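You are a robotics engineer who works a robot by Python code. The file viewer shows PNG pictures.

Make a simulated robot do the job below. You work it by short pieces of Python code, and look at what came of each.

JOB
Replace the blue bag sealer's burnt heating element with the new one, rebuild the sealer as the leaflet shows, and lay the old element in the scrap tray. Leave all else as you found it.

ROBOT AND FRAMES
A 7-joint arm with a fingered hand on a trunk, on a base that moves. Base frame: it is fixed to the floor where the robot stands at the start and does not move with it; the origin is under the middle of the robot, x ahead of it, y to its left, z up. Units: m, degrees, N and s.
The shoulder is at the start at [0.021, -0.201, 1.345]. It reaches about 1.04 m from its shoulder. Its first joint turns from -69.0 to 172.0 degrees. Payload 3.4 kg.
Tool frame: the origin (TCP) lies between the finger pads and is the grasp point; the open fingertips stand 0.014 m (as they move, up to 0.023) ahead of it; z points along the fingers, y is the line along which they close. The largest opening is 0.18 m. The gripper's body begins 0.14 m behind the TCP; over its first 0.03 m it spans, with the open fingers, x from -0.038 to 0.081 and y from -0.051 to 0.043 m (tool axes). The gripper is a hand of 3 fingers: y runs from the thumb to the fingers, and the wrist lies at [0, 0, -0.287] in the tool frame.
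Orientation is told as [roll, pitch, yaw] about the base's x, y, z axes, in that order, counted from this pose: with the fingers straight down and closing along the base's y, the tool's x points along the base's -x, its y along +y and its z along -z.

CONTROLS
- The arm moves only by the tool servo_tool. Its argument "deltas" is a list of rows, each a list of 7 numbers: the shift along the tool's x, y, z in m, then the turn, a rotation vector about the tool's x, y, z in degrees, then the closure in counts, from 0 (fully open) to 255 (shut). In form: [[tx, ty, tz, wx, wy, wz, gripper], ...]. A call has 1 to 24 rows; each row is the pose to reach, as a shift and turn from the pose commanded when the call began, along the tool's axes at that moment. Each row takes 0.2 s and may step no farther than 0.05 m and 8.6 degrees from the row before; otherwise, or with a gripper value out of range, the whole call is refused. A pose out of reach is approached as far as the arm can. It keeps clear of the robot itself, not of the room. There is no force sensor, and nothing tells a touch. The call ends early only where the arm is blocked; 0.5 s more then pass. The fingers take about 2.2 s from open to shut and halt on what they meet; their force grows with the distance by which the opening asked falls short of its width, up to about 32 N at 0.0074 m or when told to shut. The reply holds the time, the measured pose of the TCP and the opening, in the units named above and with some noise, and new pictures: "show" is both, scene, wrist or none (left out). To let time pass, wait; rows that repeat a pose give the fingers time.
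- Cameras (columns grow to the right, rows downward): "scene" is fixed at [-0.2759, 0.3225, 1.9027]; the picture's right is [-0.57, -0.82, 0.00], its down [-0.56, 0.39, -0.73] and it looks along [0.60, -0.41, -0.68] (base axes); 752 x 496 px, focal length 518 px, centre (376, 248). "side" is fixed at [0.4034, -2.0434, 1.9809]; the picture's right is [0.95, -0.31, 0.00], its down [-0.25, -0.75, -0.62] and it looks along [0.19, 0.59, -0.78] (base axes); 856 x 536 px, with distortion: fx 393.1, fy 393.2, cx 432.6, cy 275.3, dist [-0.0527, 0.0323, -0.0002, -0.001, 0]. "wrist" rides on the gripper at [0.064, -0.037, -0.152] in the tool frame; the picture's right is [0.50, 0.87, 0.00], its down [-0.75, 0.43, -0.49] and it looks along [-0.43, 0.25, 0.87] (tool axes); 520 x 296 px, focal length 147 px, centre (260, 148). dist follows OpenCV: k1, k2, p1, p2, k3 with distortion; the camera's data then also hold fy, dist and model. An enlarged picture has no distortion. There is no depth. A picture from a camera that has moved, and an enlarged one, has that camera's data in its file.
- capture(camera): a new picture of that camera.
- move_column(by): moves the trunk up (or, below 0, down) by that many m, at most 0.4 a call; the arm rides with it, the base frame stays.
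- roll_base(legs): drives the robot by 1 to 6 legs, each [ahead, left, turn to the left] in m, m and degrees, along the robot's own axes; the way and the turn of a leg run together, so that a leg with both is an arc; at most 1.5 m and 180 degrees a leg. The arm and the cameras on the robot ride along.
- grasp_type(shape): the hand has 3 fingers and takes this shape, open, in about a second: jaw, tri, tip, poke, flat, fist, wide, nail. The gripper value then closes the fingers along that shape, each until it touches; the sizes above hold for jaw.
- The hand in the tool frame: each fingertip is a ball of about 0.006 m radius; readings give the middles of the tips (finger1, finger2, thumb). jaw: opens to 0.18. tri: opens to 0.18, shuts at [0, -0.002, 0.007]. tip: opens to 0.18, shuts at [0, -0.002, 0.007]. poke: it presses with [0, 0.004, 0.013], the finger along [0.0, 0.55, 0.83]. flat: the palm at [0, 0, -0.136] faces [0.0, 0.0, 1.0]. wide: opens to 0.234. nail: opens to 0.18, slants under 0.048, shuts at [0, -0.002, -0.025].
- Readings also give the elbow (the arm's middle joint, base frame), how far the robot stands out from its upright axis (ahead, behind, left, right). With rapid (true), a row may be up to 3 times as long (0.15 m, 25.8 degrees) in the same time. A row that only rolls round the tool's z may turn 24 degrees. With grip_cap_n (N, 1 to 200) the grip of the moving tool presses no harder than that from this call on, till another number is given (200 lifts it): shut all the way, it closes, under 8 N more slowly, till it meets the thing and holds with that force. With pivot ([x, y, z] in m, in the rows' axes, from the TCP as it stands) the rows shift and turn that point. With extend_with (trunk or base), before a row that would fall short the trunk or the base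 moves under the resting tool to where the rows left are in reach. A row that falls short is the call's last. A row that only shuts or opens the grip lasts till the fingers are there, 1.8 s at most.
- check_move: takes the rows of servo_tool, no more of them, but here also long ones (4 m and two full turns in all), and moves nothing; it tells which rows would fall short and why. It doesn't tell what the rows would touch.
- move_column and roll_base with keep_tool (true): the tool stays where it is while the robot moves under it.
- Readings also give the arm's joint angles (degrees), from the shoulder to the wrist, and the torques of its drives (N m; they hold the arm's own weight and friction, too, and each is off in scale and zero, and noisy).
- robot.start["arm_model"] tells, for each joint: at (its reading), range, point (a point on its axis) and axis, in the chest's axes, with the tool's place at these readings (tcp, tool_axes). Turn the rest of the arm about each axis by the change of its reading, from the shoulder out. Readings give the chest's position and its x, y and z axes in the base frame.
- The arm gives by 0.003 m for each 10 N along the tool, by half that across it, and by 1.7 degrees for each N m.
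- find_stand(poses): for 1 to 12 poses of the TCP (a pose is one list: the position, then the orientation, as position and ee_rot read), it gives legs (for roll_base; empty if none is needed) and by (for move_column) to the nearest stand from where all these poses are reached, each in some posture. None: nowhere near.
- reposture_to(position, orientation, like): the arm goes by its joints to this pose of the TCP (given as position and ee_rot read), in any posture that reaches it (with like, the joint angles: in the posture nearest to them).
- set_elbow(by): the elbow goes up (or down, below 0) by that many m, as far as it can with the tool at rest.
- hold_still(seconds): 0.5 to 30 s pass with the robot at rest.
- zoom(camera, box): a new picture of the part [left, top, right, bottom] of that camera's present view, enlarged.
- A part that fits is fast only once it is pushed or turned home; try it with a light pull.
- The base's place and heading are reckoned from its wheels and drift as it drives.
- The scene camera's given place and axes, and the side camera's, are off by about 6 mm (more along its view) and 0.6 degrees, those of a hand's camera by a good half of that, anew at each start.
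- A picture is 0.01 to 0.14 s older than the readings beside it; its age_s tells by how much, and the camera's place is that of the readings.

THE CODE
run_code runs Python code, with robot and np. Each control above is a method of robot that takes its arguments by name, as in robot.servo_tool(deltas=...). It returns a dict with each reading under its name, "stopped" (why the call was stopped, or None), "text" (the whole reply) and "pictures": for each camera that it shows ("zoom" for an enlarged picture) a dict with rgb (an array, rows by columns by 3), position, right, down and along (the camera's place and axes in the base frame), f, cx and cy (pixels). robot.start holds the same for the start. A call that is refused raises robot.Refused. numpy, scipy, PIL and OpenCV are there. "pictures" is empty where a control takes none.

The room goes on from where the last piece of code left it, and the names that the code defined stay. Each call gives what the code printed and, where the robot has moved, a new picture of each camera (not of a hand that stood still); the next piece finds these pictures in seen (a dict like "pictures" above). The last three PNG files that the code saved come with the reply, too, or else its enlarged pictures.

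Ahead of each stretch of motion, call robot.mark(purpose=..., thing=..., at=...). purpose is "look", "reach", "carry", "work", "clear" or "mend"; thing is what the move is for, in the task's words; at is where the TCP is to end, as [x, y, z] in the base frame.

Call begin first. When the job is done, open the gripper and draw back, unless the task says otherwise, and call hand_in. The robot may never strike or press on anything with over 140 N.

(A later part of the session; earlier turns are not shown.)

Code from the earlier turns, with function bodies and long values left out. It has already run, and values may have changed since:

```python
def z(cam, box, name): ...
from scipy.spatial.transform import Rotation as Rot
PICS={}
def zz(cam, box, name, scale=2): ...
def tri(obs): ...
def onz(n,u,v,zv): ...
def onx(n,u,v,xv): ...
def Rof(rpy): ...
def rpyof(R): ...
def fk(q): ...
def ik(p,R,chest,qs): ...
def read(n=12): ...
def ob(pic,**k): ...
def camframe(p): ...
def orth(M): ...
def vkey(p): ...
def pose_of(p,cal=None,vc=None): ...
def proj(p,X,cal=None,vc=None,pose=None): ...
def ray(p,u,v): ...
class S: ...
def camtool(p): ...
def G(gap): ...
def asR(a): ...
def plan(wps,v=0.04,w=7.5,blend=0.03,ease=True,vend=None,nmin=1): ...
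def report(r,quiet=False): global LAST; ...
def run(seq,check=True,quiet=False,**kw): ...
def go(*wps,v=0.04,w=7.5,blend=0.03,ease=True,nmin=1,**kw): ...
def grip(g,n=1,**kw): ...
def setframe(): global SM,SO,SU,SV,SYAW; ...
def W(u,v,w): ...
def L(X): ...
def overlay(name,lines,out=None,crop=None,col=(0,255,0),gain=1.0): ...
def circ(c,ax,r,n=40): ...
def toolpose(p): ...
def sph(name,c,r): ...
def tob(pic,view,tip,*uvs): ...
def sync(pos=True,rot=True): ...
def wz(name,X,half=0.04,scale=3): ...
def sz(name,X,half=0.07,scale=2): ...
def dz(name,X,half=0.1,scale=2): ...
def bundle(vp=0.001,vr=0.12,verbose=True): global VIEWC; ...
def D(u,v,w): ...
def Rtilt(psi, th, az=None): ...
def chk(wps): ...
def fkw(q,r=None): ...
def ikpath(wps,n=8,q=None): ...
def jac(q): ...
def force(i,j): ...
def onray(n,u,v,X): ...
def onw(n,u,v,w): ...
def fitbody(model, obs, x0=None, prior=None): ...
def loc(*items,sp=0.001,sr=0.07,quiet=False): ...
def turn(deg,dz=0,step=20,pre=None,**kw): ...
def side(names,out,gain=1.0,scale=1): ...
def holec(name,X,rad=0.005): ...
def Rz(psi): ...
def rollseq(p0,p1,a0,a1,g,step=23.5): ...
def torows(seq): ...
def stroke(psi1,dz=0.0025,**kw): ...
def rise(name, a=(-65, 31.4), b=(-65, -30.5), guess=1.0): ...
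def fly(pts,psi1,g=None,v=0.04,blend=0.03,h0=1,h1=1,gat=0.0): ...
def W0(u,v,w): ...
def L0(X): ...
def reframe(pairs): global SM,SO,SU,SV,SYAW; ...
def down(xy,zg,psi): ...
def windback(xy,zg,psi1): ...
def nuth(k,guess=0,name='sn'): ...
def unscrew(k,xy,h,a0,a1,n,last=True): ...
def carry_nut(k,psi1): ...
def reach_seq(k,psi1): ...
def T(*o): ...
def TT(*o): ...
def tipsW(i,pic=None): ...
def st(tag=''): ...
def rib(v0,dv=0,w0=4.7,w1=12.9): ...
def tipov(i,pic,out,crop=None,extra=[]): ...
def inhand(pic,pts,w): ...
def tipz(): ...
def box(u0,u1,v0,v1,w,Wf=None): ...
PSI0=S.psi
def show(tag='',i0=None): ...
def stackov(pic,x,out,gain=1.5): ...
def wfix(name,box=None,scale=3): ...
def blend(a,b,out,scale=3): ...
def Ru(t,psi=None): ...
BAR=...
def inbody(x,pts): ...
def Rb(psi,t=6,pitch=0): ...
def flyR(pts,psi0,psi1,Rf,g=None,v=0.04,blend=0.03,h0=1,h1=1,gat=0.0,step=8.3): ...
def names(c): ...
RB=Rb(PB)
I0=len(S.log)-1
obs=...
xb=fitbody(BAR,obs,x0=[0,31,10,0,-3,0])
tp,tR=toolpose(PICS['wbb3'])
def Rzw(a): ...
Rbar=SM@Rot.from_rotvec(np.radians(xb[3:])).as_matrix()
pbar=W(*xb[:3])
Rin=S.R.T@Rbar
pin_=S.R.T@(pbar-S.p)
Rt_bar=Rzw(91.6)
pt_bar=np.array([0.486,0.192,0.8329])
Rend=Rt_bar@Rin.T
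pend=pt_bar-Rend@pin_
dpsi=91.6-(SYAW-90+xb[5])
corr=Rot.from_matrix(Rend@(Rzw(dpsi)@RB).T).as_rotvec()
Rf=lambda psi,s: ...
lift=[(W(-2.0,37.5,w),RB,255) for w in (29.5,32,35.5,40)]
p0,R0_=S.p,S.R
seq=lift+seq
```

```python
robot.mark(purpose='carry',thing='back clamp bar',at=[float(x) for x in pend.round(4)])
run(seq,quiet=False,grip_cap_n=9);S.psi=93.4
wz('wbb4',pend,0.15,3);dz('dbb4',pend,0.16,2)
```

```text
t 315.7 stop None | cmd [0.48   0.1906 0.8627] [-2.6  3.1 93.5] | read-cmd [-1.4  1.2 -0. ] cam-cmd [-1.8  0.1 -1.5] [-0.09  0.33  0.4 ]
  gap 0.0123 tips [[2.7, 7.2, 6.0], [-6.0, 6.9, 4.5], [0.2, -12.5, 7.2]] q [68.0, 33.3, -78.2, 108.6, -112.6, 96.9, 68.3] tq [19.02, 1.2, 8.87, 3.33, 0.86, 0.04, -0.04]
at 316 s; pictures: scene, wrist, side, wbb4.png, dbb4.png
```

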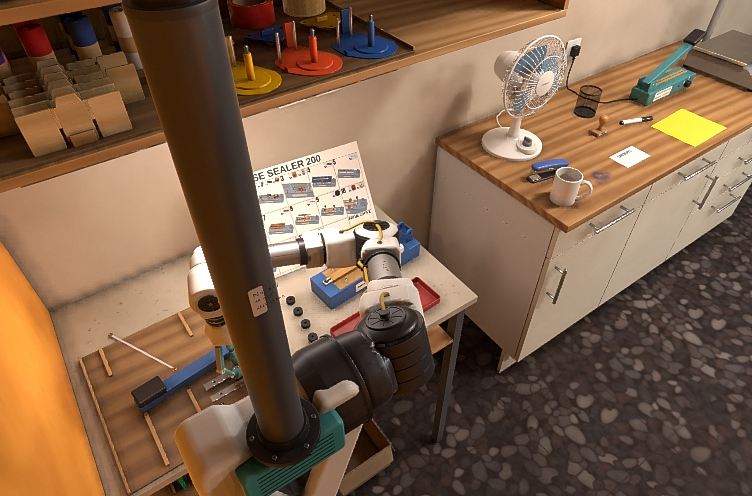

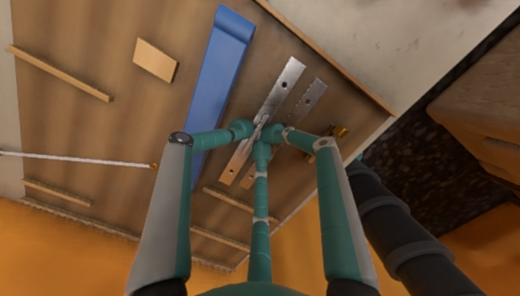

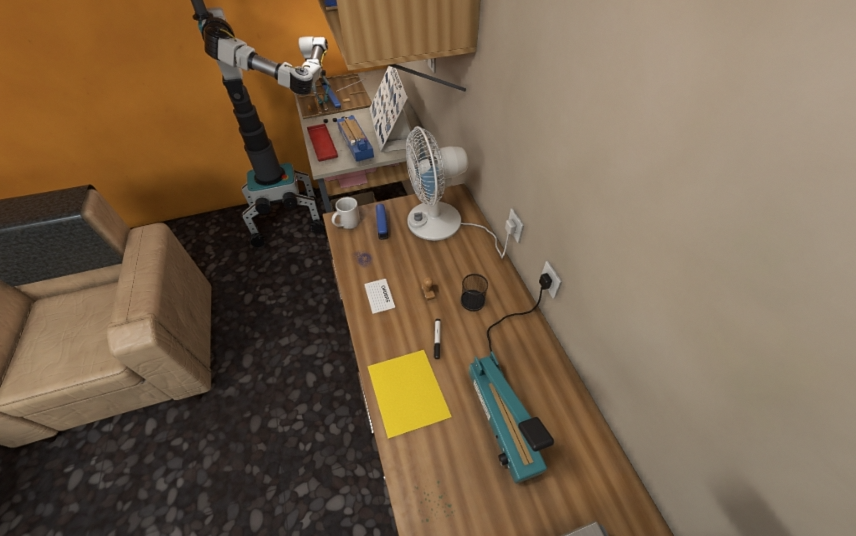

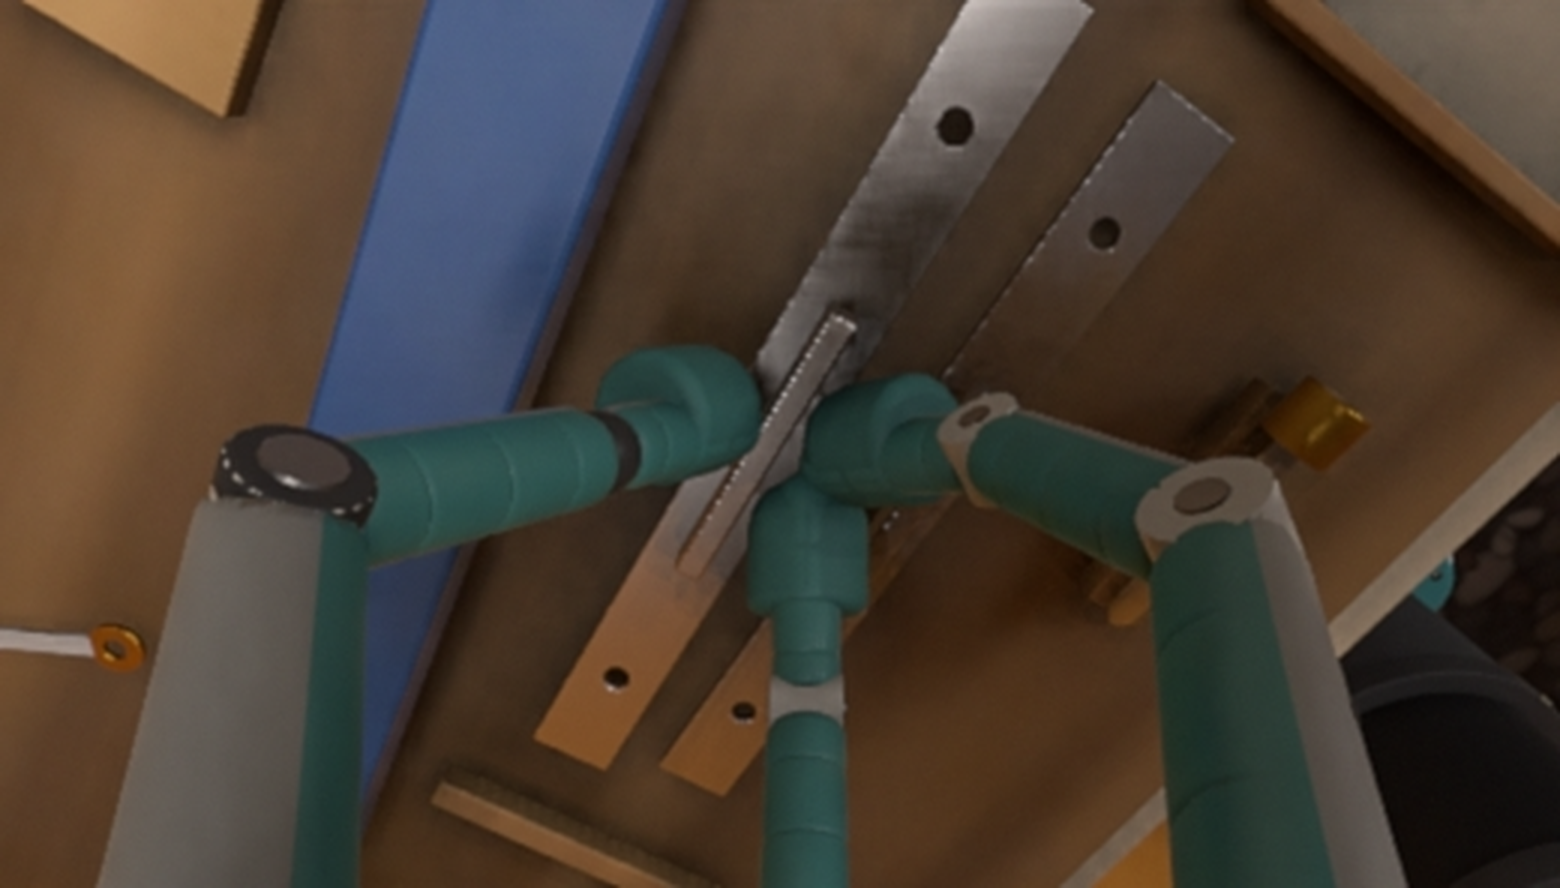

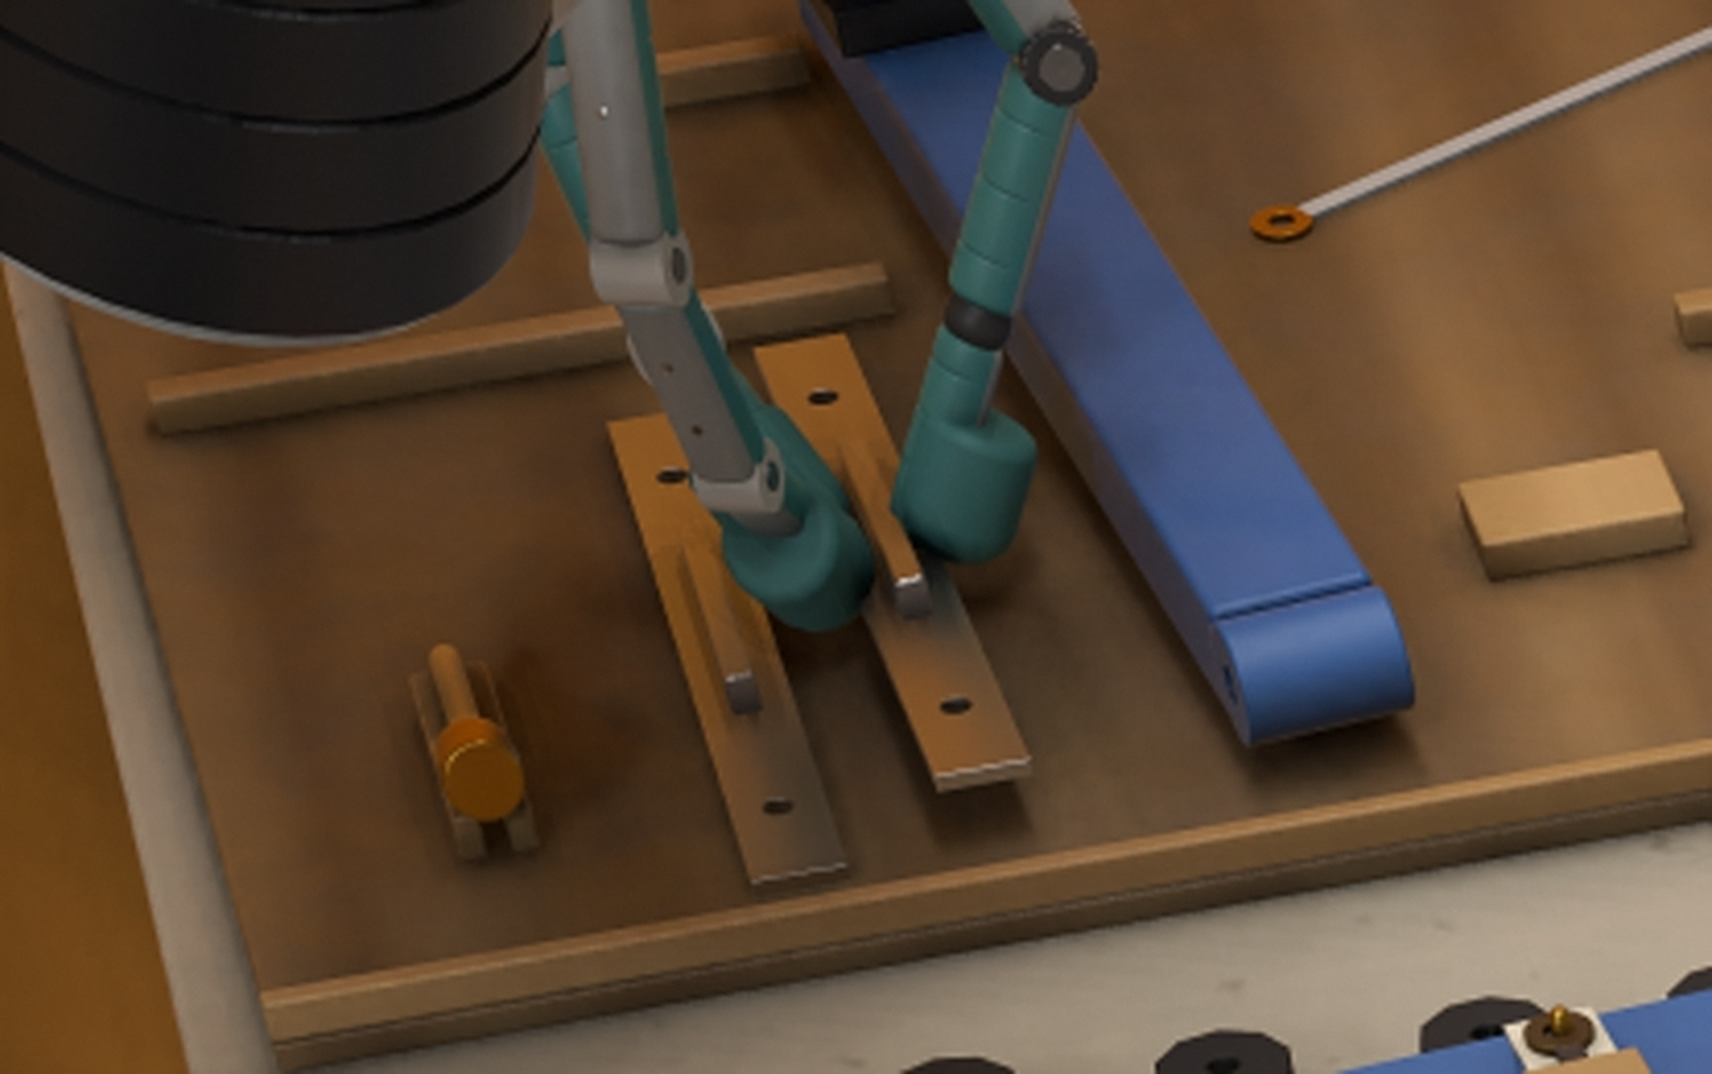

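```python
pe=pend+[0.0015,0,-0.0002]
run([(pe+[0,0,z],Rend,255) for z in (0.008,0.004,0.0015,0)],quiet=True,grip_cap_n=9)
I1=len(S.log)-1;show('down',I1-1)
robot.mark(purpose='clear',thing='back clamp bar',at=[float(x) for x in (pe+[0,0,0.02]).round(4)])
g=G(0.020)
run([(pe,Rend,g),(pe+[0,0,0.002],Rend,g),(pe+[0,0,0.009],Rend,g),(pe+[0,0,0.020],Rend,g)],quiet=False)
wz('wbb5',pend,0.18,3);dz('dbb5',pend,0.16,2);sz('sbb5',pend,0.16,2)
BB_SET=pe.copy()
```

```text
down t 317.0 cmd [-407.1  -57.7  -35.3] read [-408.1  -59.7  -34.8] cam [-406.7  -58.9  -33.7] [[2.7, 7.2, 6.0], [-6.0, 6.9, 4.5], [0.2, -12.5, 7.2]] [ 0.6 -0.3 -0.9] 0.0124
t 319.5 stop None | cmd [0.4815 0.1906 0.8705] [-2.6  3.1 93.5] | read-cmd [ 0.1  1.5 -1.4] cam-cmd [-0.9  0.1 -0.8] [-0.    0.15  0.26]
  gap 0.0188 tips [[13.5, 8.6, 8.0], [-13.7, 8.0, 8.4], [0.0, -16.8, 8.6]] q [68.5, 33.4, -77.7, 108.6, -112.0, 97.4, 68.2] tq [18.68, 1.93, 8.56, 3.22, 0.82, 0.03, -0.13]
at 319 s; pictures: scene, wrist, side, wbb5.png, dbb5.png, sbb5.png
```

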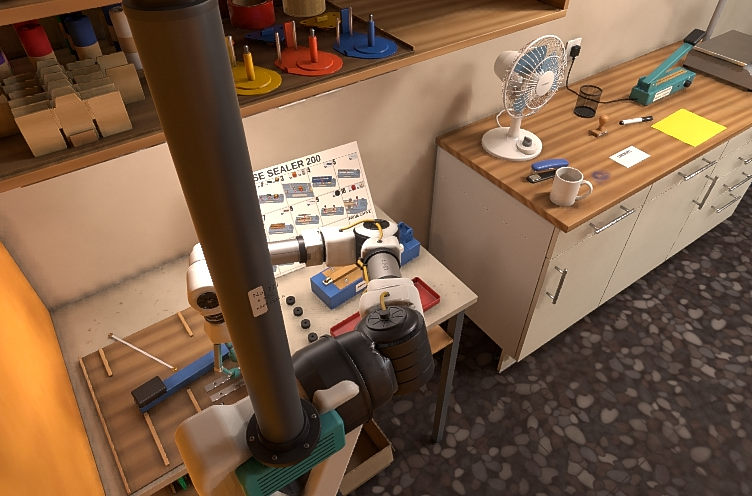

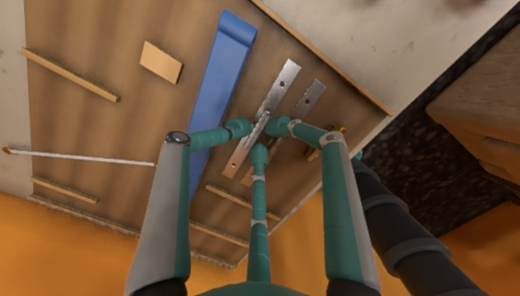

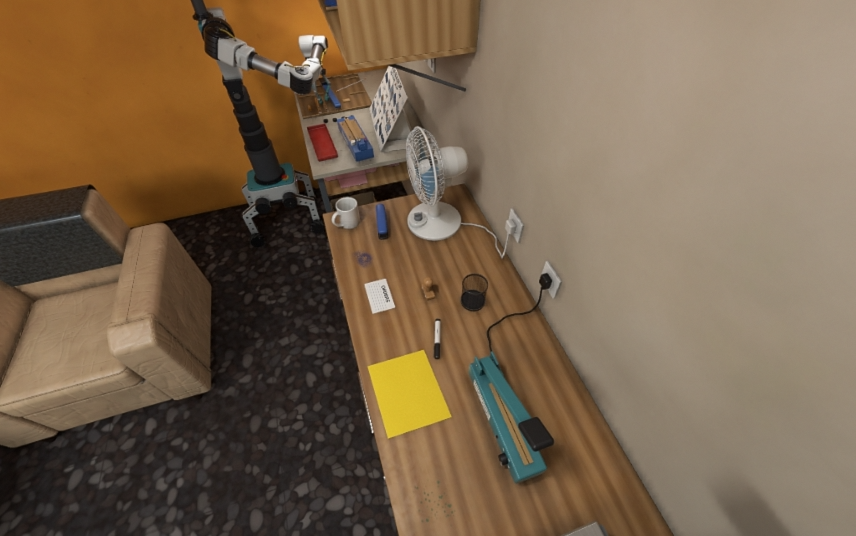

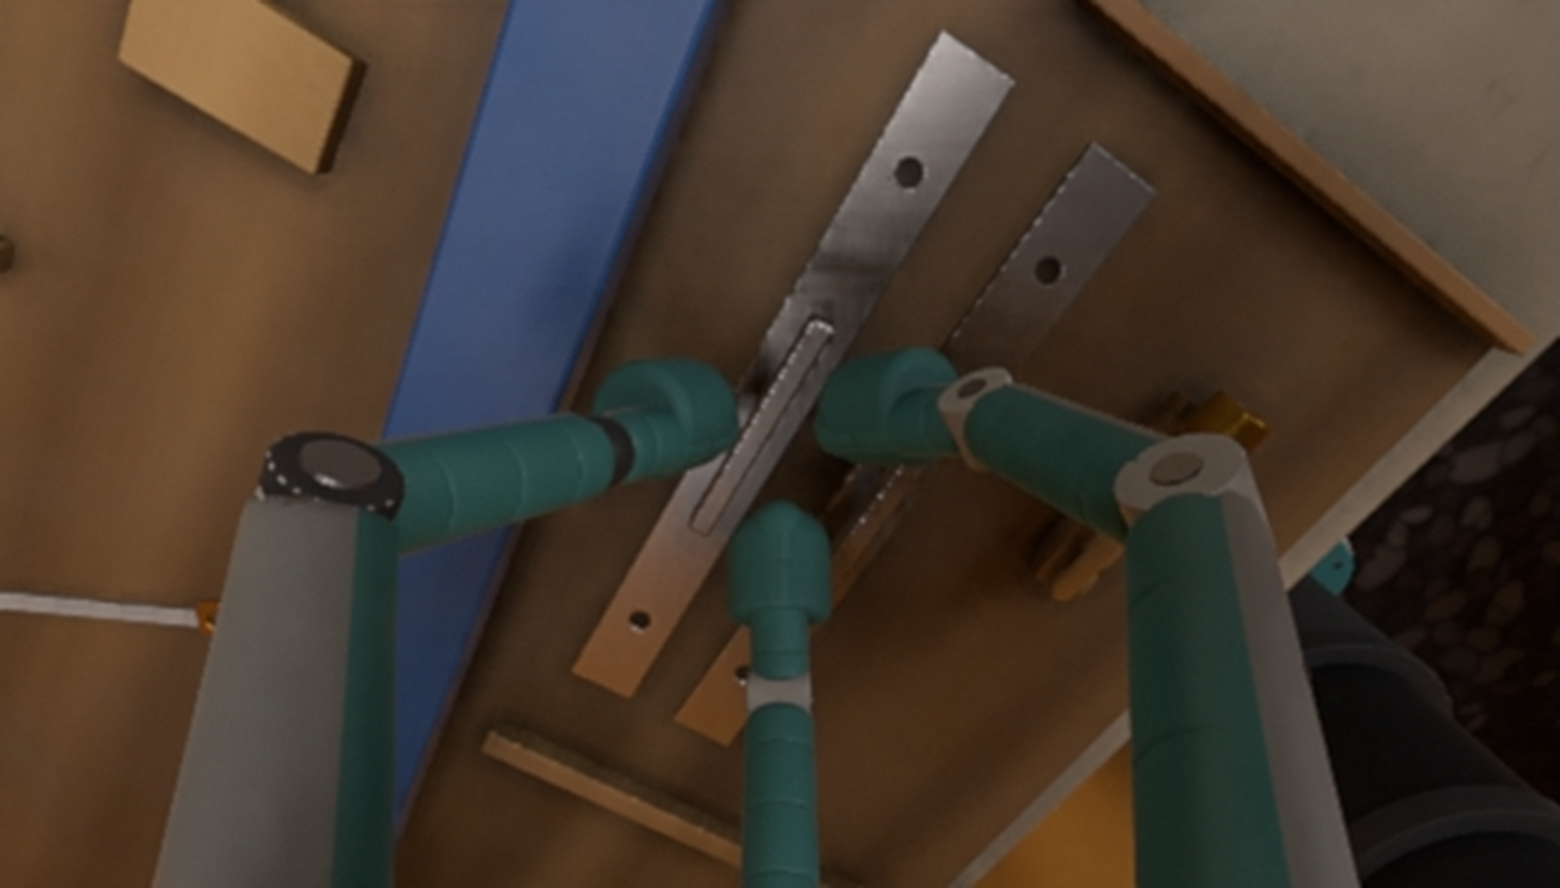

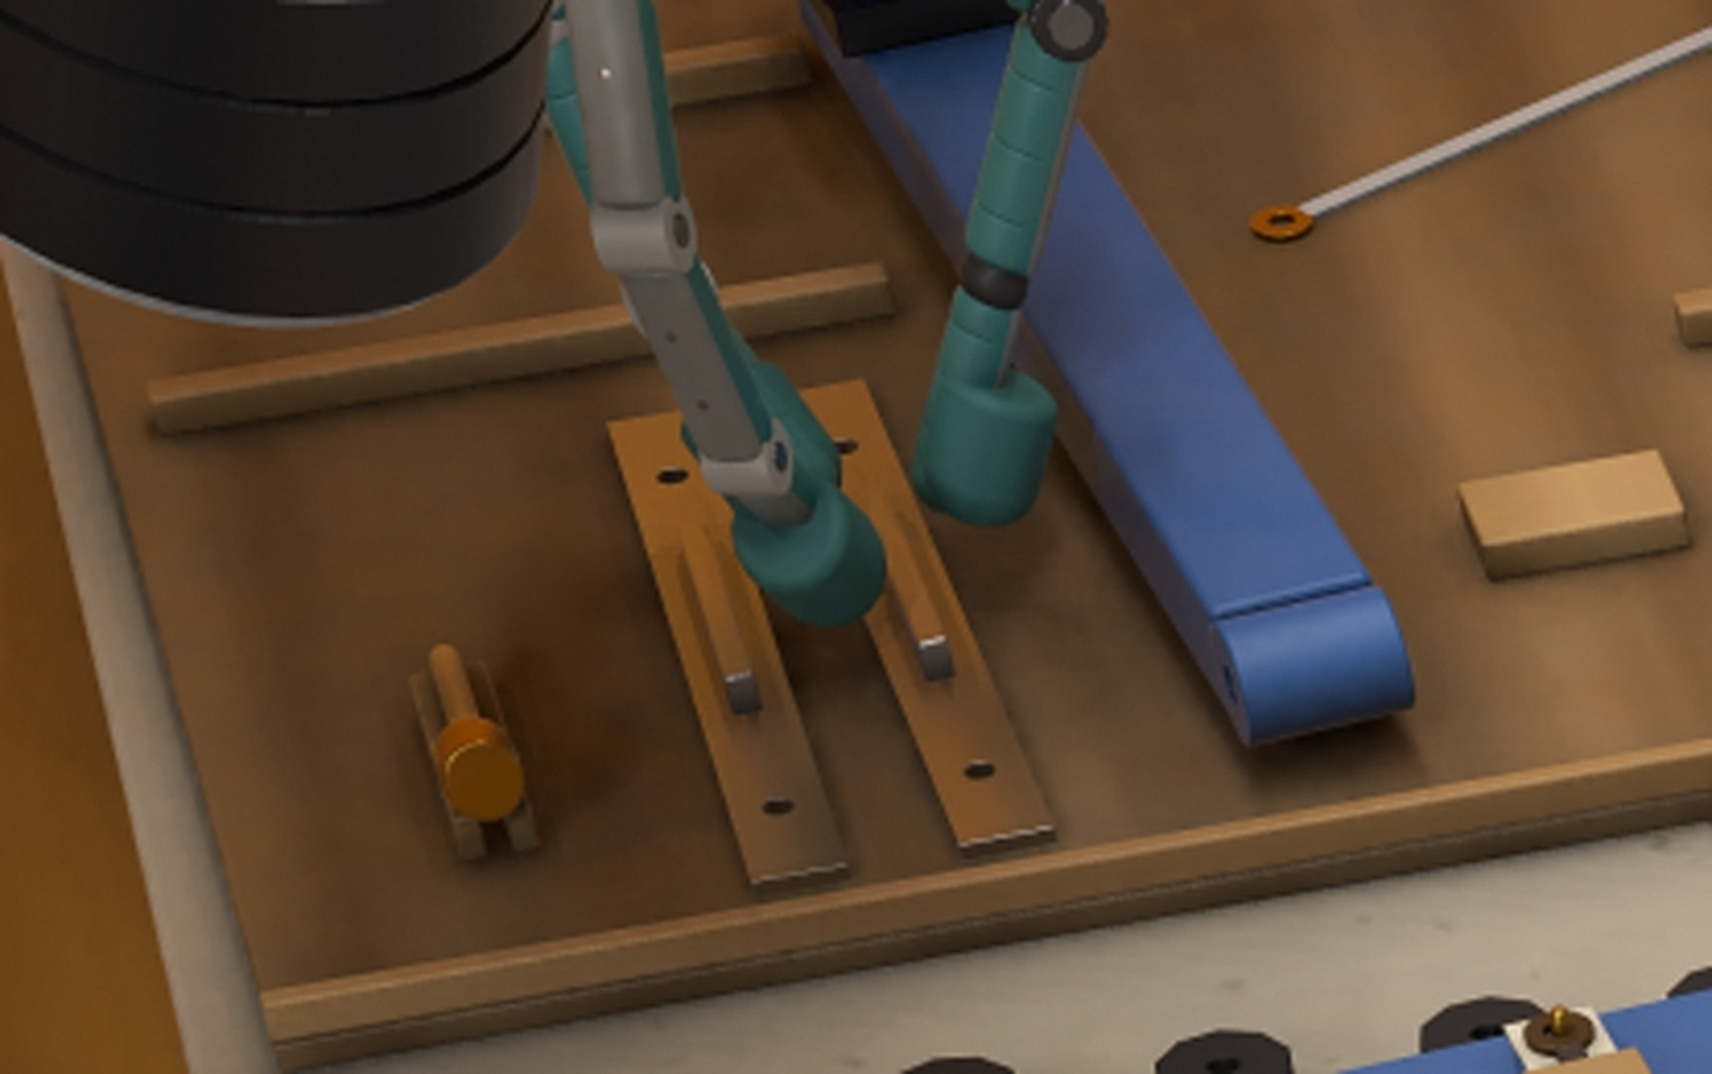

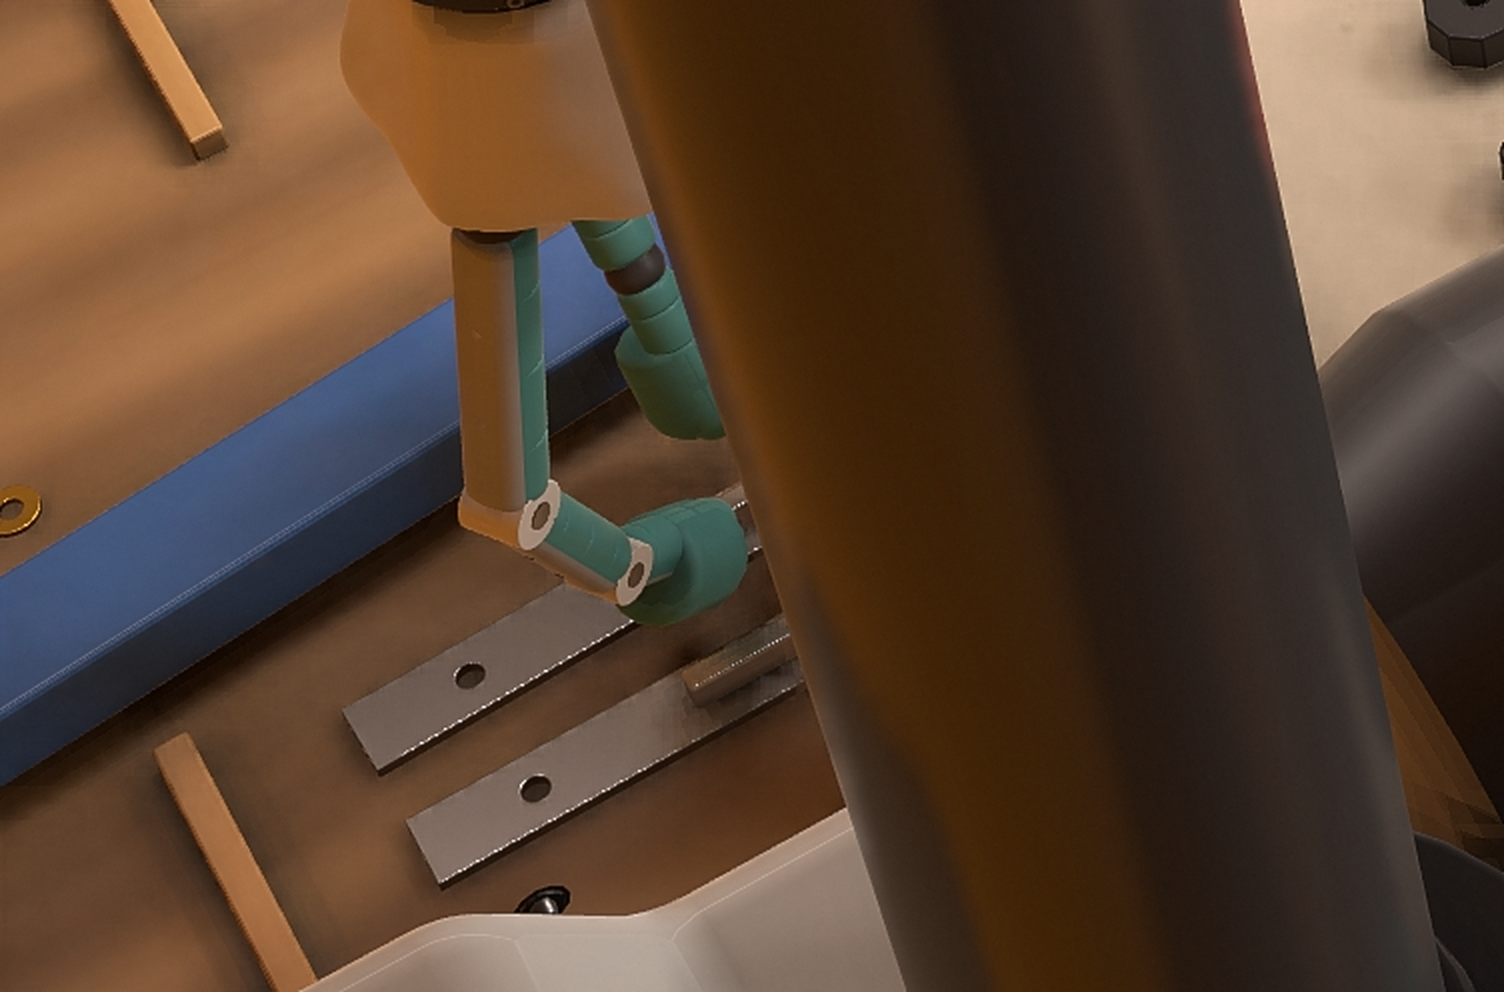

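```python
for i in range(86,100):
    e=S.log[i]
    print(i,'cmd',L(e[0]).round(1),rpyof(e[1]).round(1),'read',L(e[2]).round(1),'cam',L(e[4]).round(1),(np.array(e[8])*1000).round(1).tolist(),force(I0,i)[0])
print(G(0.031),G(0.0265))
```

```text
86 cmd [  0.  -34.3  21.5] [ 0.   0.  95.6] read [ -1.1 -34.9  21.2] cam [  0.6 -34.2  21.1] [[10.6, 5.3, 6.2], [-11.1, 6.0, 7.1], [-1.3, -13.3, 8.3]] [-0.6  3.1 -6.1]
87 cmd [  0.  -34.3  21.5] [ 0.   0.  95.6] read [ -1.1 -34.9  21.2] cam [ -0.5 -33.5  19.8] [[10.6, 5.3, 6.2], [-9.7, 6.0, 6.7], [-0.1, -12.3, 7.2]] [-0.5  2.9 -5.9]
88 cmd [  0.  -34.3  20.7] [ 0.   0.  95.6] read [ -0.9 -34.3  20.6] cam [  0.6 -34.2  21.2] [[4.6, 2.3, 5.6], [-5.0, 3.1, 5.6], [0.2, -8.2, 6.5]] [ -0.8   2.9 -13.5]
89 cmd [  0.  -34.6  19. ] [ 0.   0.  95.6] read [ -0.8 -34.   18.8] cam [  0.1 -34.   19.5] [[12.4, 6.6, 6.9], [-12.6, 6.8, 6.8], [-0.1, -14.4, 8.4]] [-0.2  3.4 -6.9]
90 cmd [  0.  -34.6  17. ] [ 0.   0.  95.6] read [ -1.5 -34.6  19.4] cam [  0.8 -35.   18.6] [[12.4, 6.6, 6.9], [-12.6, 6.8, 6.8], [-0.1, -14.4, 8.4]] [ -0.7   4.2 -11. ]
91 cmd [  0.  -34.6  15. ] [ 0.   0.  95.6] read [ -1.9 -34.   19.2] cam [  0.4 -35.   18.5] [[12.4, 6.6, 6.9], [-11.7, 5.8, 7.7], [-0.1, -14.4, 8.4]] [ -1.2   3.8 -15.6]
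92 cmd [  0.  -34.6  16. ] [ 0.   0.  95.6] read [ -3.4 -33.   16.6] cam [  0.5 -34.5  17.1] [[6.2, 4.4, 4.6], [-5.8, 4.3, 4.8], [0.0, -9.7, 7.7]] [ -0.8   1.7 -11. ]
93 cmd [  0.  -34.6  24. ] [ 0.   0.  95.6] read [ -1.6 -33.4  23.9] cam [  1.  -34.3  23. ] [[5.9, 2.4, 4.4], [-6.1, 3.0, 4.7], [0.0, -6.5, 6.9]] [-0.8  3.4 -9. ]
94 cmd [-0.  -5.7 22. ] [ 0.   0.  95.6] read [-1.4 -4.5 22.2] cam [ 1.2 -5.2 21.8] [[18.8, 11.3, 6.2], [-19.4, 11.0, 7.3], [1.1, -23.3, 7.3]] [-0.4  2.4 -5.3]
95 cmd [ 0.  -6.3 13.5] [ 0.   0.  95.6] read [-1.5 -5.5 15.5] cam [-0.4 -5.4 13.9] [[16.1, 9.9, 5.8], [-16.0, 10.1, 6.2], [-0.2, -21.1, 6.9]] [-0.9  1.7 -9.9]
96 cmd [-0.  -8.5 11.5] [ 0.   0.  95.6] read [-2.1 -4.8 14. ] cam [-0.4 -6.9 15. ] [[9.1, 7.3, 4.5], [-9.1, 7.1, 5.4], [-0.3, -20.5, 6.3]] [ -1.6   0.6 -11.2]
97 cmd [ 0.  -7.4 20.5] [ 0.   0.  95.6] read [-2.  -7.1 18.7] cam [-0.9 -7.1 19.6] [[8.6, 4.6, 4.3], [-9.6, 5.8, 5.4], [0.2, -20.3, 5.8]] [-0.4  3.1 -1.4]
98 cmd [ 0.  -7.4 27.5] [ 0.   0.  95.6] read [-1.6 -6.2 28.1] cam [ 0.4 -6.9 27.1] [[4.1, 7.0, 4.2], [-3.7, 7.1, 3.8], [-0.5, -16.0, 5.9]] [-0.1  2.9 -1.1]
99 cmd [ 0.  -7.2 18.5] [ 0.   0.  95.6] read [-1.5 -5.1 18.3] cam [-1.1 -6.1 19. ] [[5.2, 7.5, 4.3], [-4.7, 6.6, 4.1], [0.3, -18.2, 7.4]] [-0.3  1.6 -4.8]
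211 217
at 319 s; pictures: none, as the robot has not moved
```

```python
RC0=Rz(PSI0);g=G(0.031)
robot.mark(purpose='reach',thing='cover',at=[float(x) for x in W(0,-6.2,15).round(4)])
seq=plan([(S.p+[0.004,-0.02,0.05],None,g),(W(-50,-12,62),RC0,g),(W(0,-6.2,50),RC0,g),(W(0,-6.2,24),RC0,g)],v=[0.03,0.045,0.035,0.015],blend=0.03)
seq+=[(W(0,-6.2,w),RC0,g) for w in (19,15.5)]
print(len(seq))
run(seq,quiet=True,grip_cap_n=3);S.psi=PSI0
I0=len(S.log)-1
show('down');st()
wz('wc1',W(0,0,10),0.14,3);dz('dc1',W(0,0,8),0.13,2);sz('sc1',W(0,0,8),0.12,2)
```

```text
17
down t 323.1 cmd [-0.  -6.2 15.5] read [-1.2 -5.4 16.6] cam [ 0.4 -6.6 16.8] [[19.0, 10.7, 7.5], [-17.6, 11.6, 7.2], [0.5, -22.1, 8.0]] [0. 0. 0.] 0.0298
     TCP [ 0.4 -6.6 16.8] tipsW [[19.4, -17.3, 9.4], [-17.2, -18.2, 9.5], [0.9, 15.5, 8.7]]
at 323 s; pictures: scene, wrist, side, wc1.png, dc1.png, sc1.png
```

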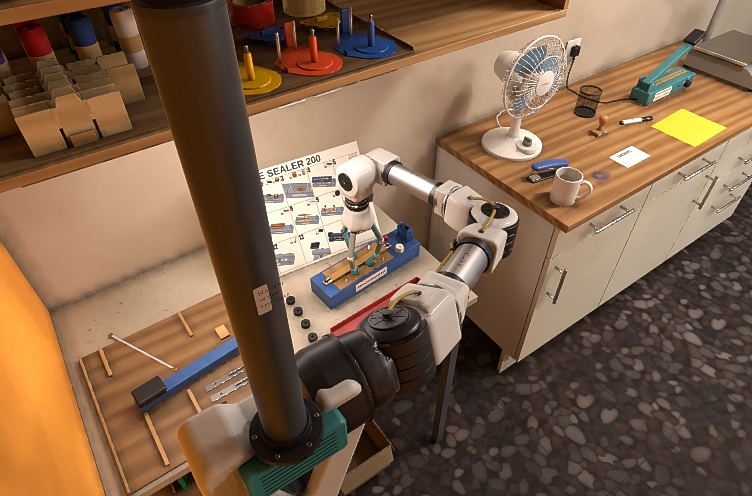

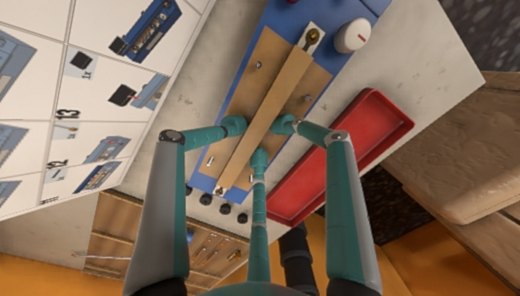

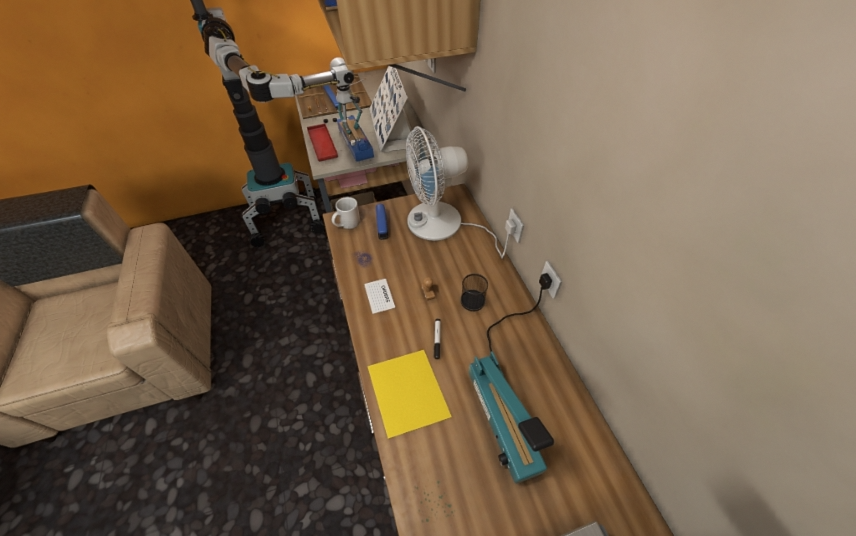

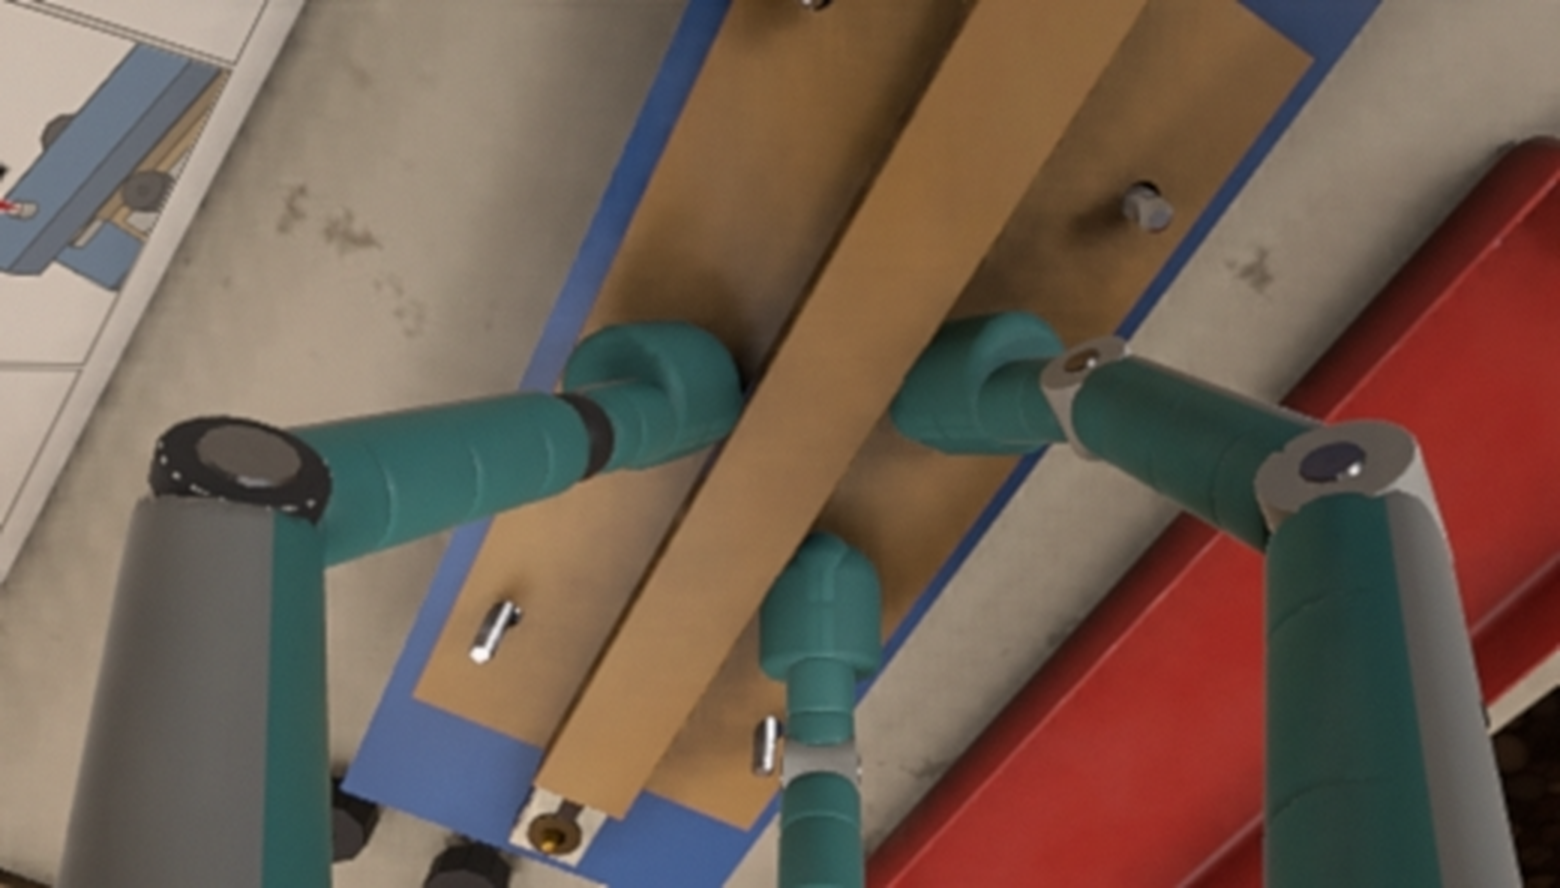

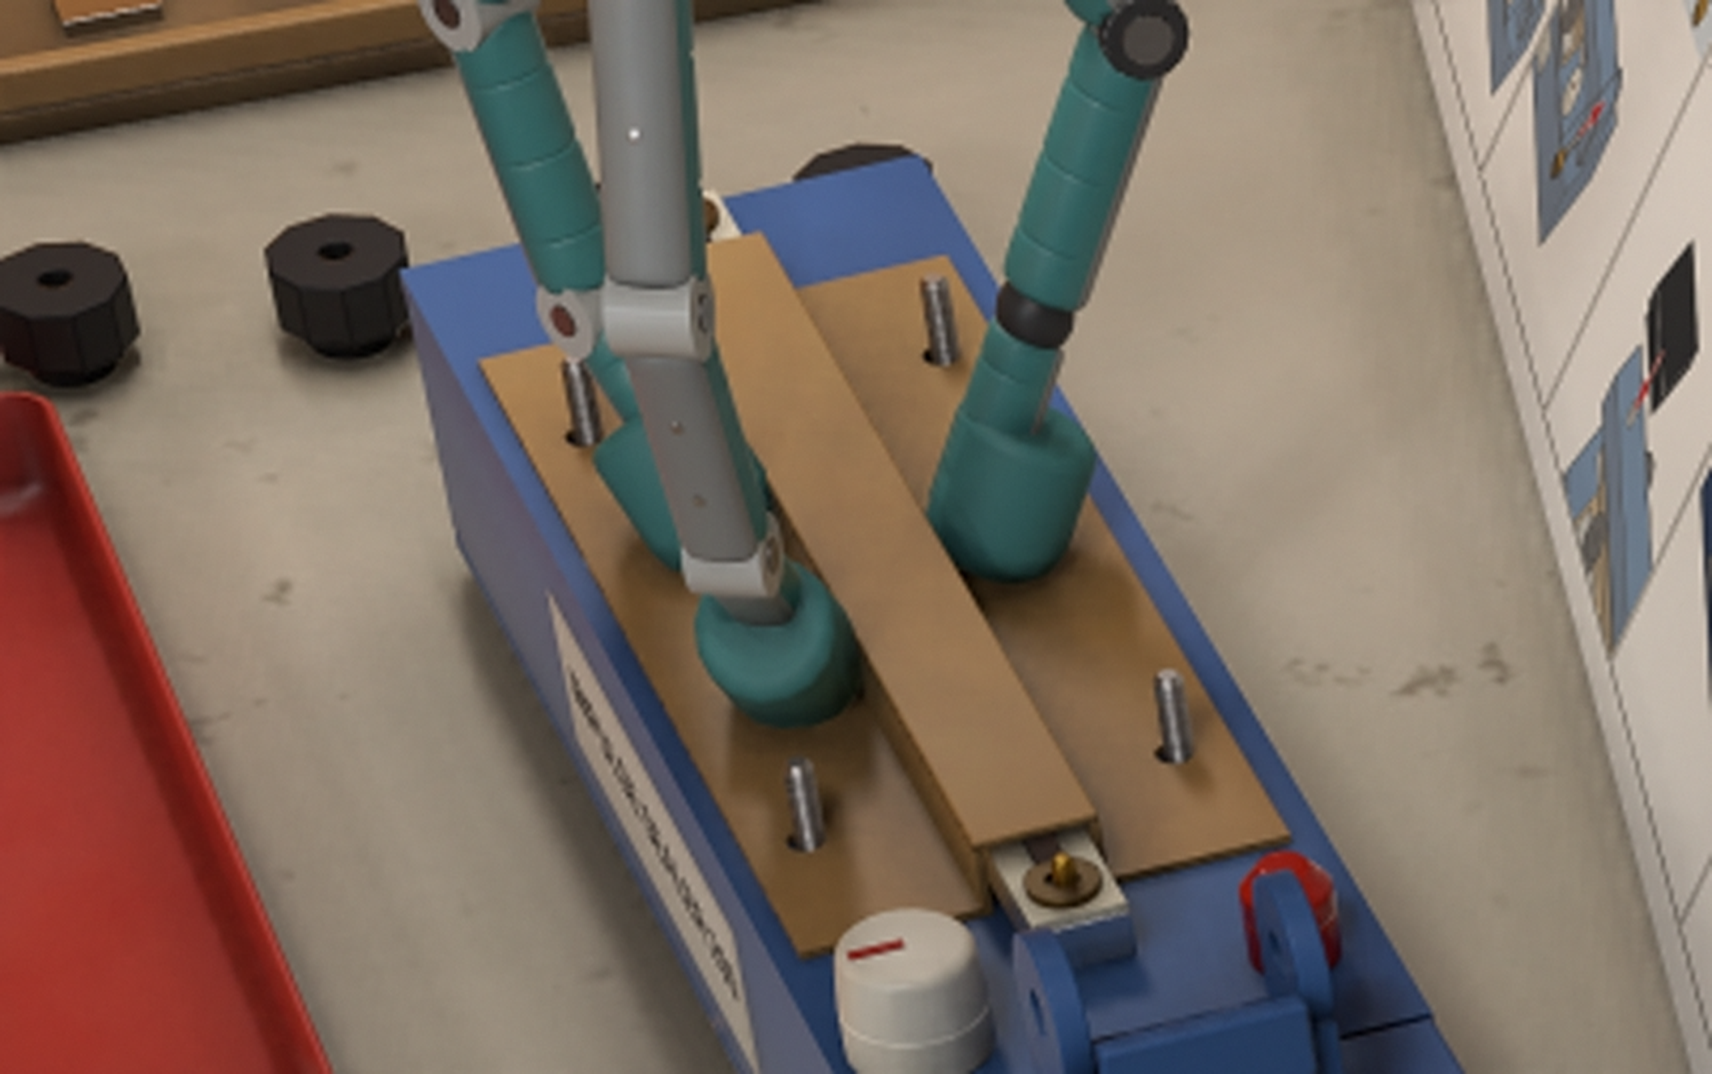

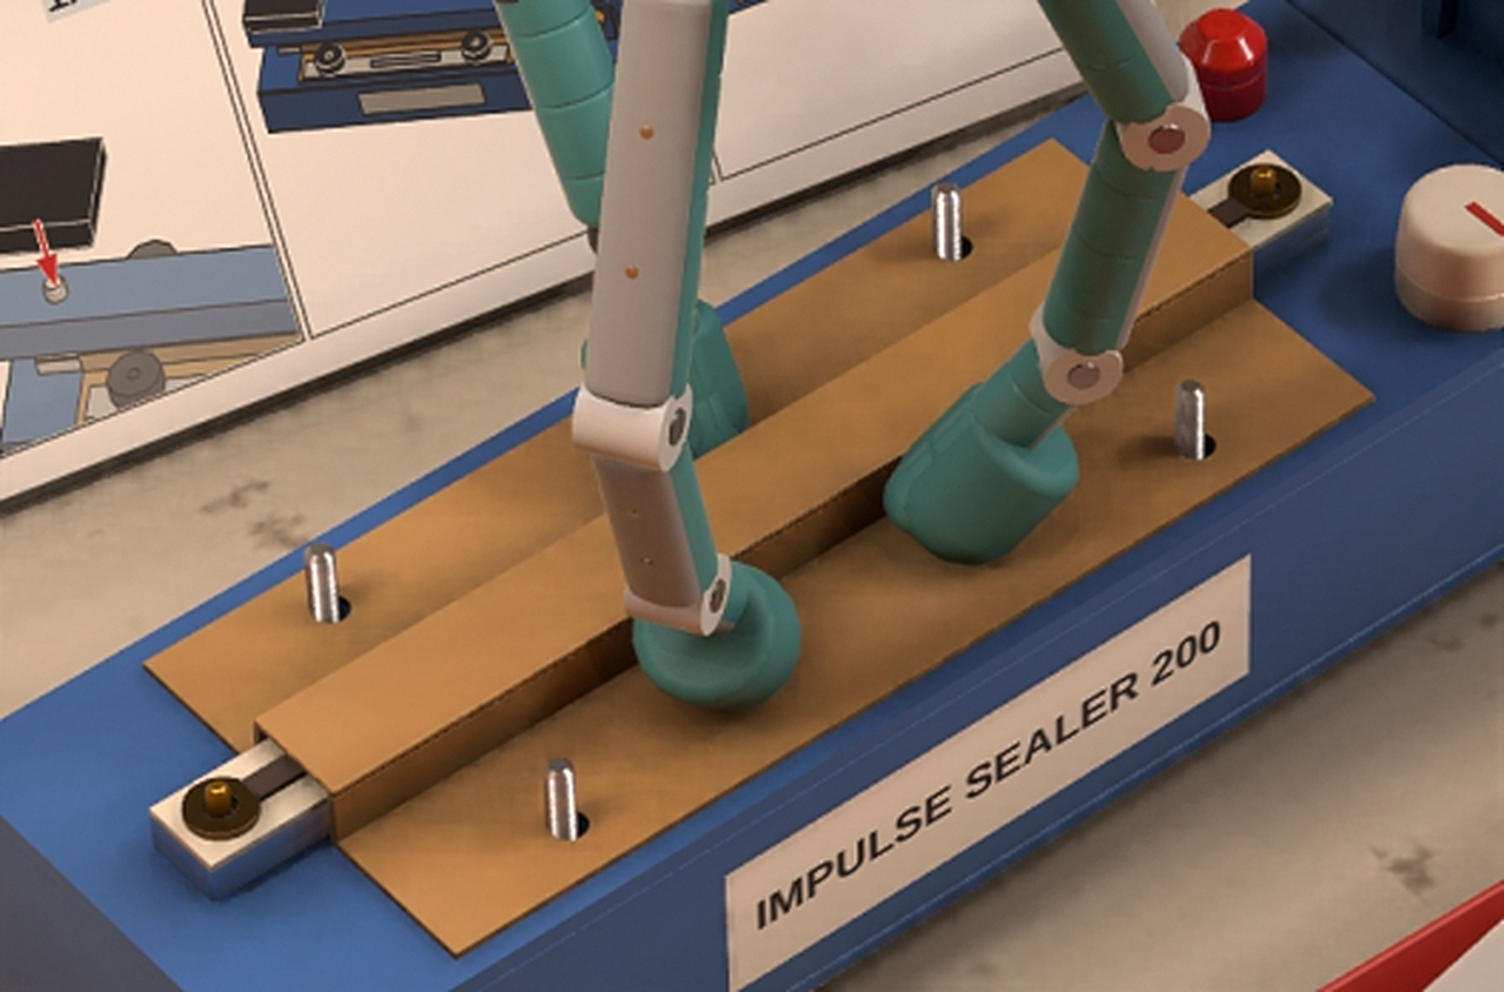

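```python
g=G(0.025)
run([(W(-0.3,-5.7,15.3),RC0,g),(W(-0.3,-5.5,15.3),RC0,g),(W(-0.3,-5.5,15.3),RC0,g)],quiet=True,grip_cap_n=3)
show('grip');st()
robot.mark(purpose='carry',thing='cover',at=[0.435,0.363,0.860])
run([(W(-0.3,-5.5,w),RC0,g) for w in (16.8,18.5,20.5,22.5)],quiet=True,grip_cap_n=3)
show('lift');st()
wz('wc2',W(0,0,14),0.14,3);dz('dc2',W(0,0,8),0.13,2);sz('sc2',W(0,0,8),0.12,2)
```

```text
grip t 323.8 cmd [-0.3 -5.5 15.3] read [-1.  -5.1 13.9] cam [-0.2 -5.7 14.8] [[15.0, 10.7, 6.5], [-15.0, 9.7, 6.3], [-0.3, -21.1, 7.3]] [-0.3 -0.4  0.5] 0.029
     TCP [-0.2 -5.7 14.8] tipsW [[14.9, -16.3, 8.4], [-15.1, -15.4, 8.5], [-0.5, 15.4, 7.5]]
lift t 325.0 cmd [-0.3 -5.5 22.5] read [-2.8 -4.9 21.5] cam [ 0.5 -4.6 20.4] [[15.0, 10.7, 6.5], [-13.5, 9.7, 6.0], [-0.3, -21.1, 7.3]] [ 0.1 -0.2  5.3] 0.0283
     TCP [ 0.5 -4.6 20.4] tipsW [[15.6, -15.3, 13.9], [-12.9, -14.3, 14.4], [0.2, 16.5, 13.0]]
at 325 s; pictures: scene, wrist, side, wc2.png, dc2.png, sc2.png
```

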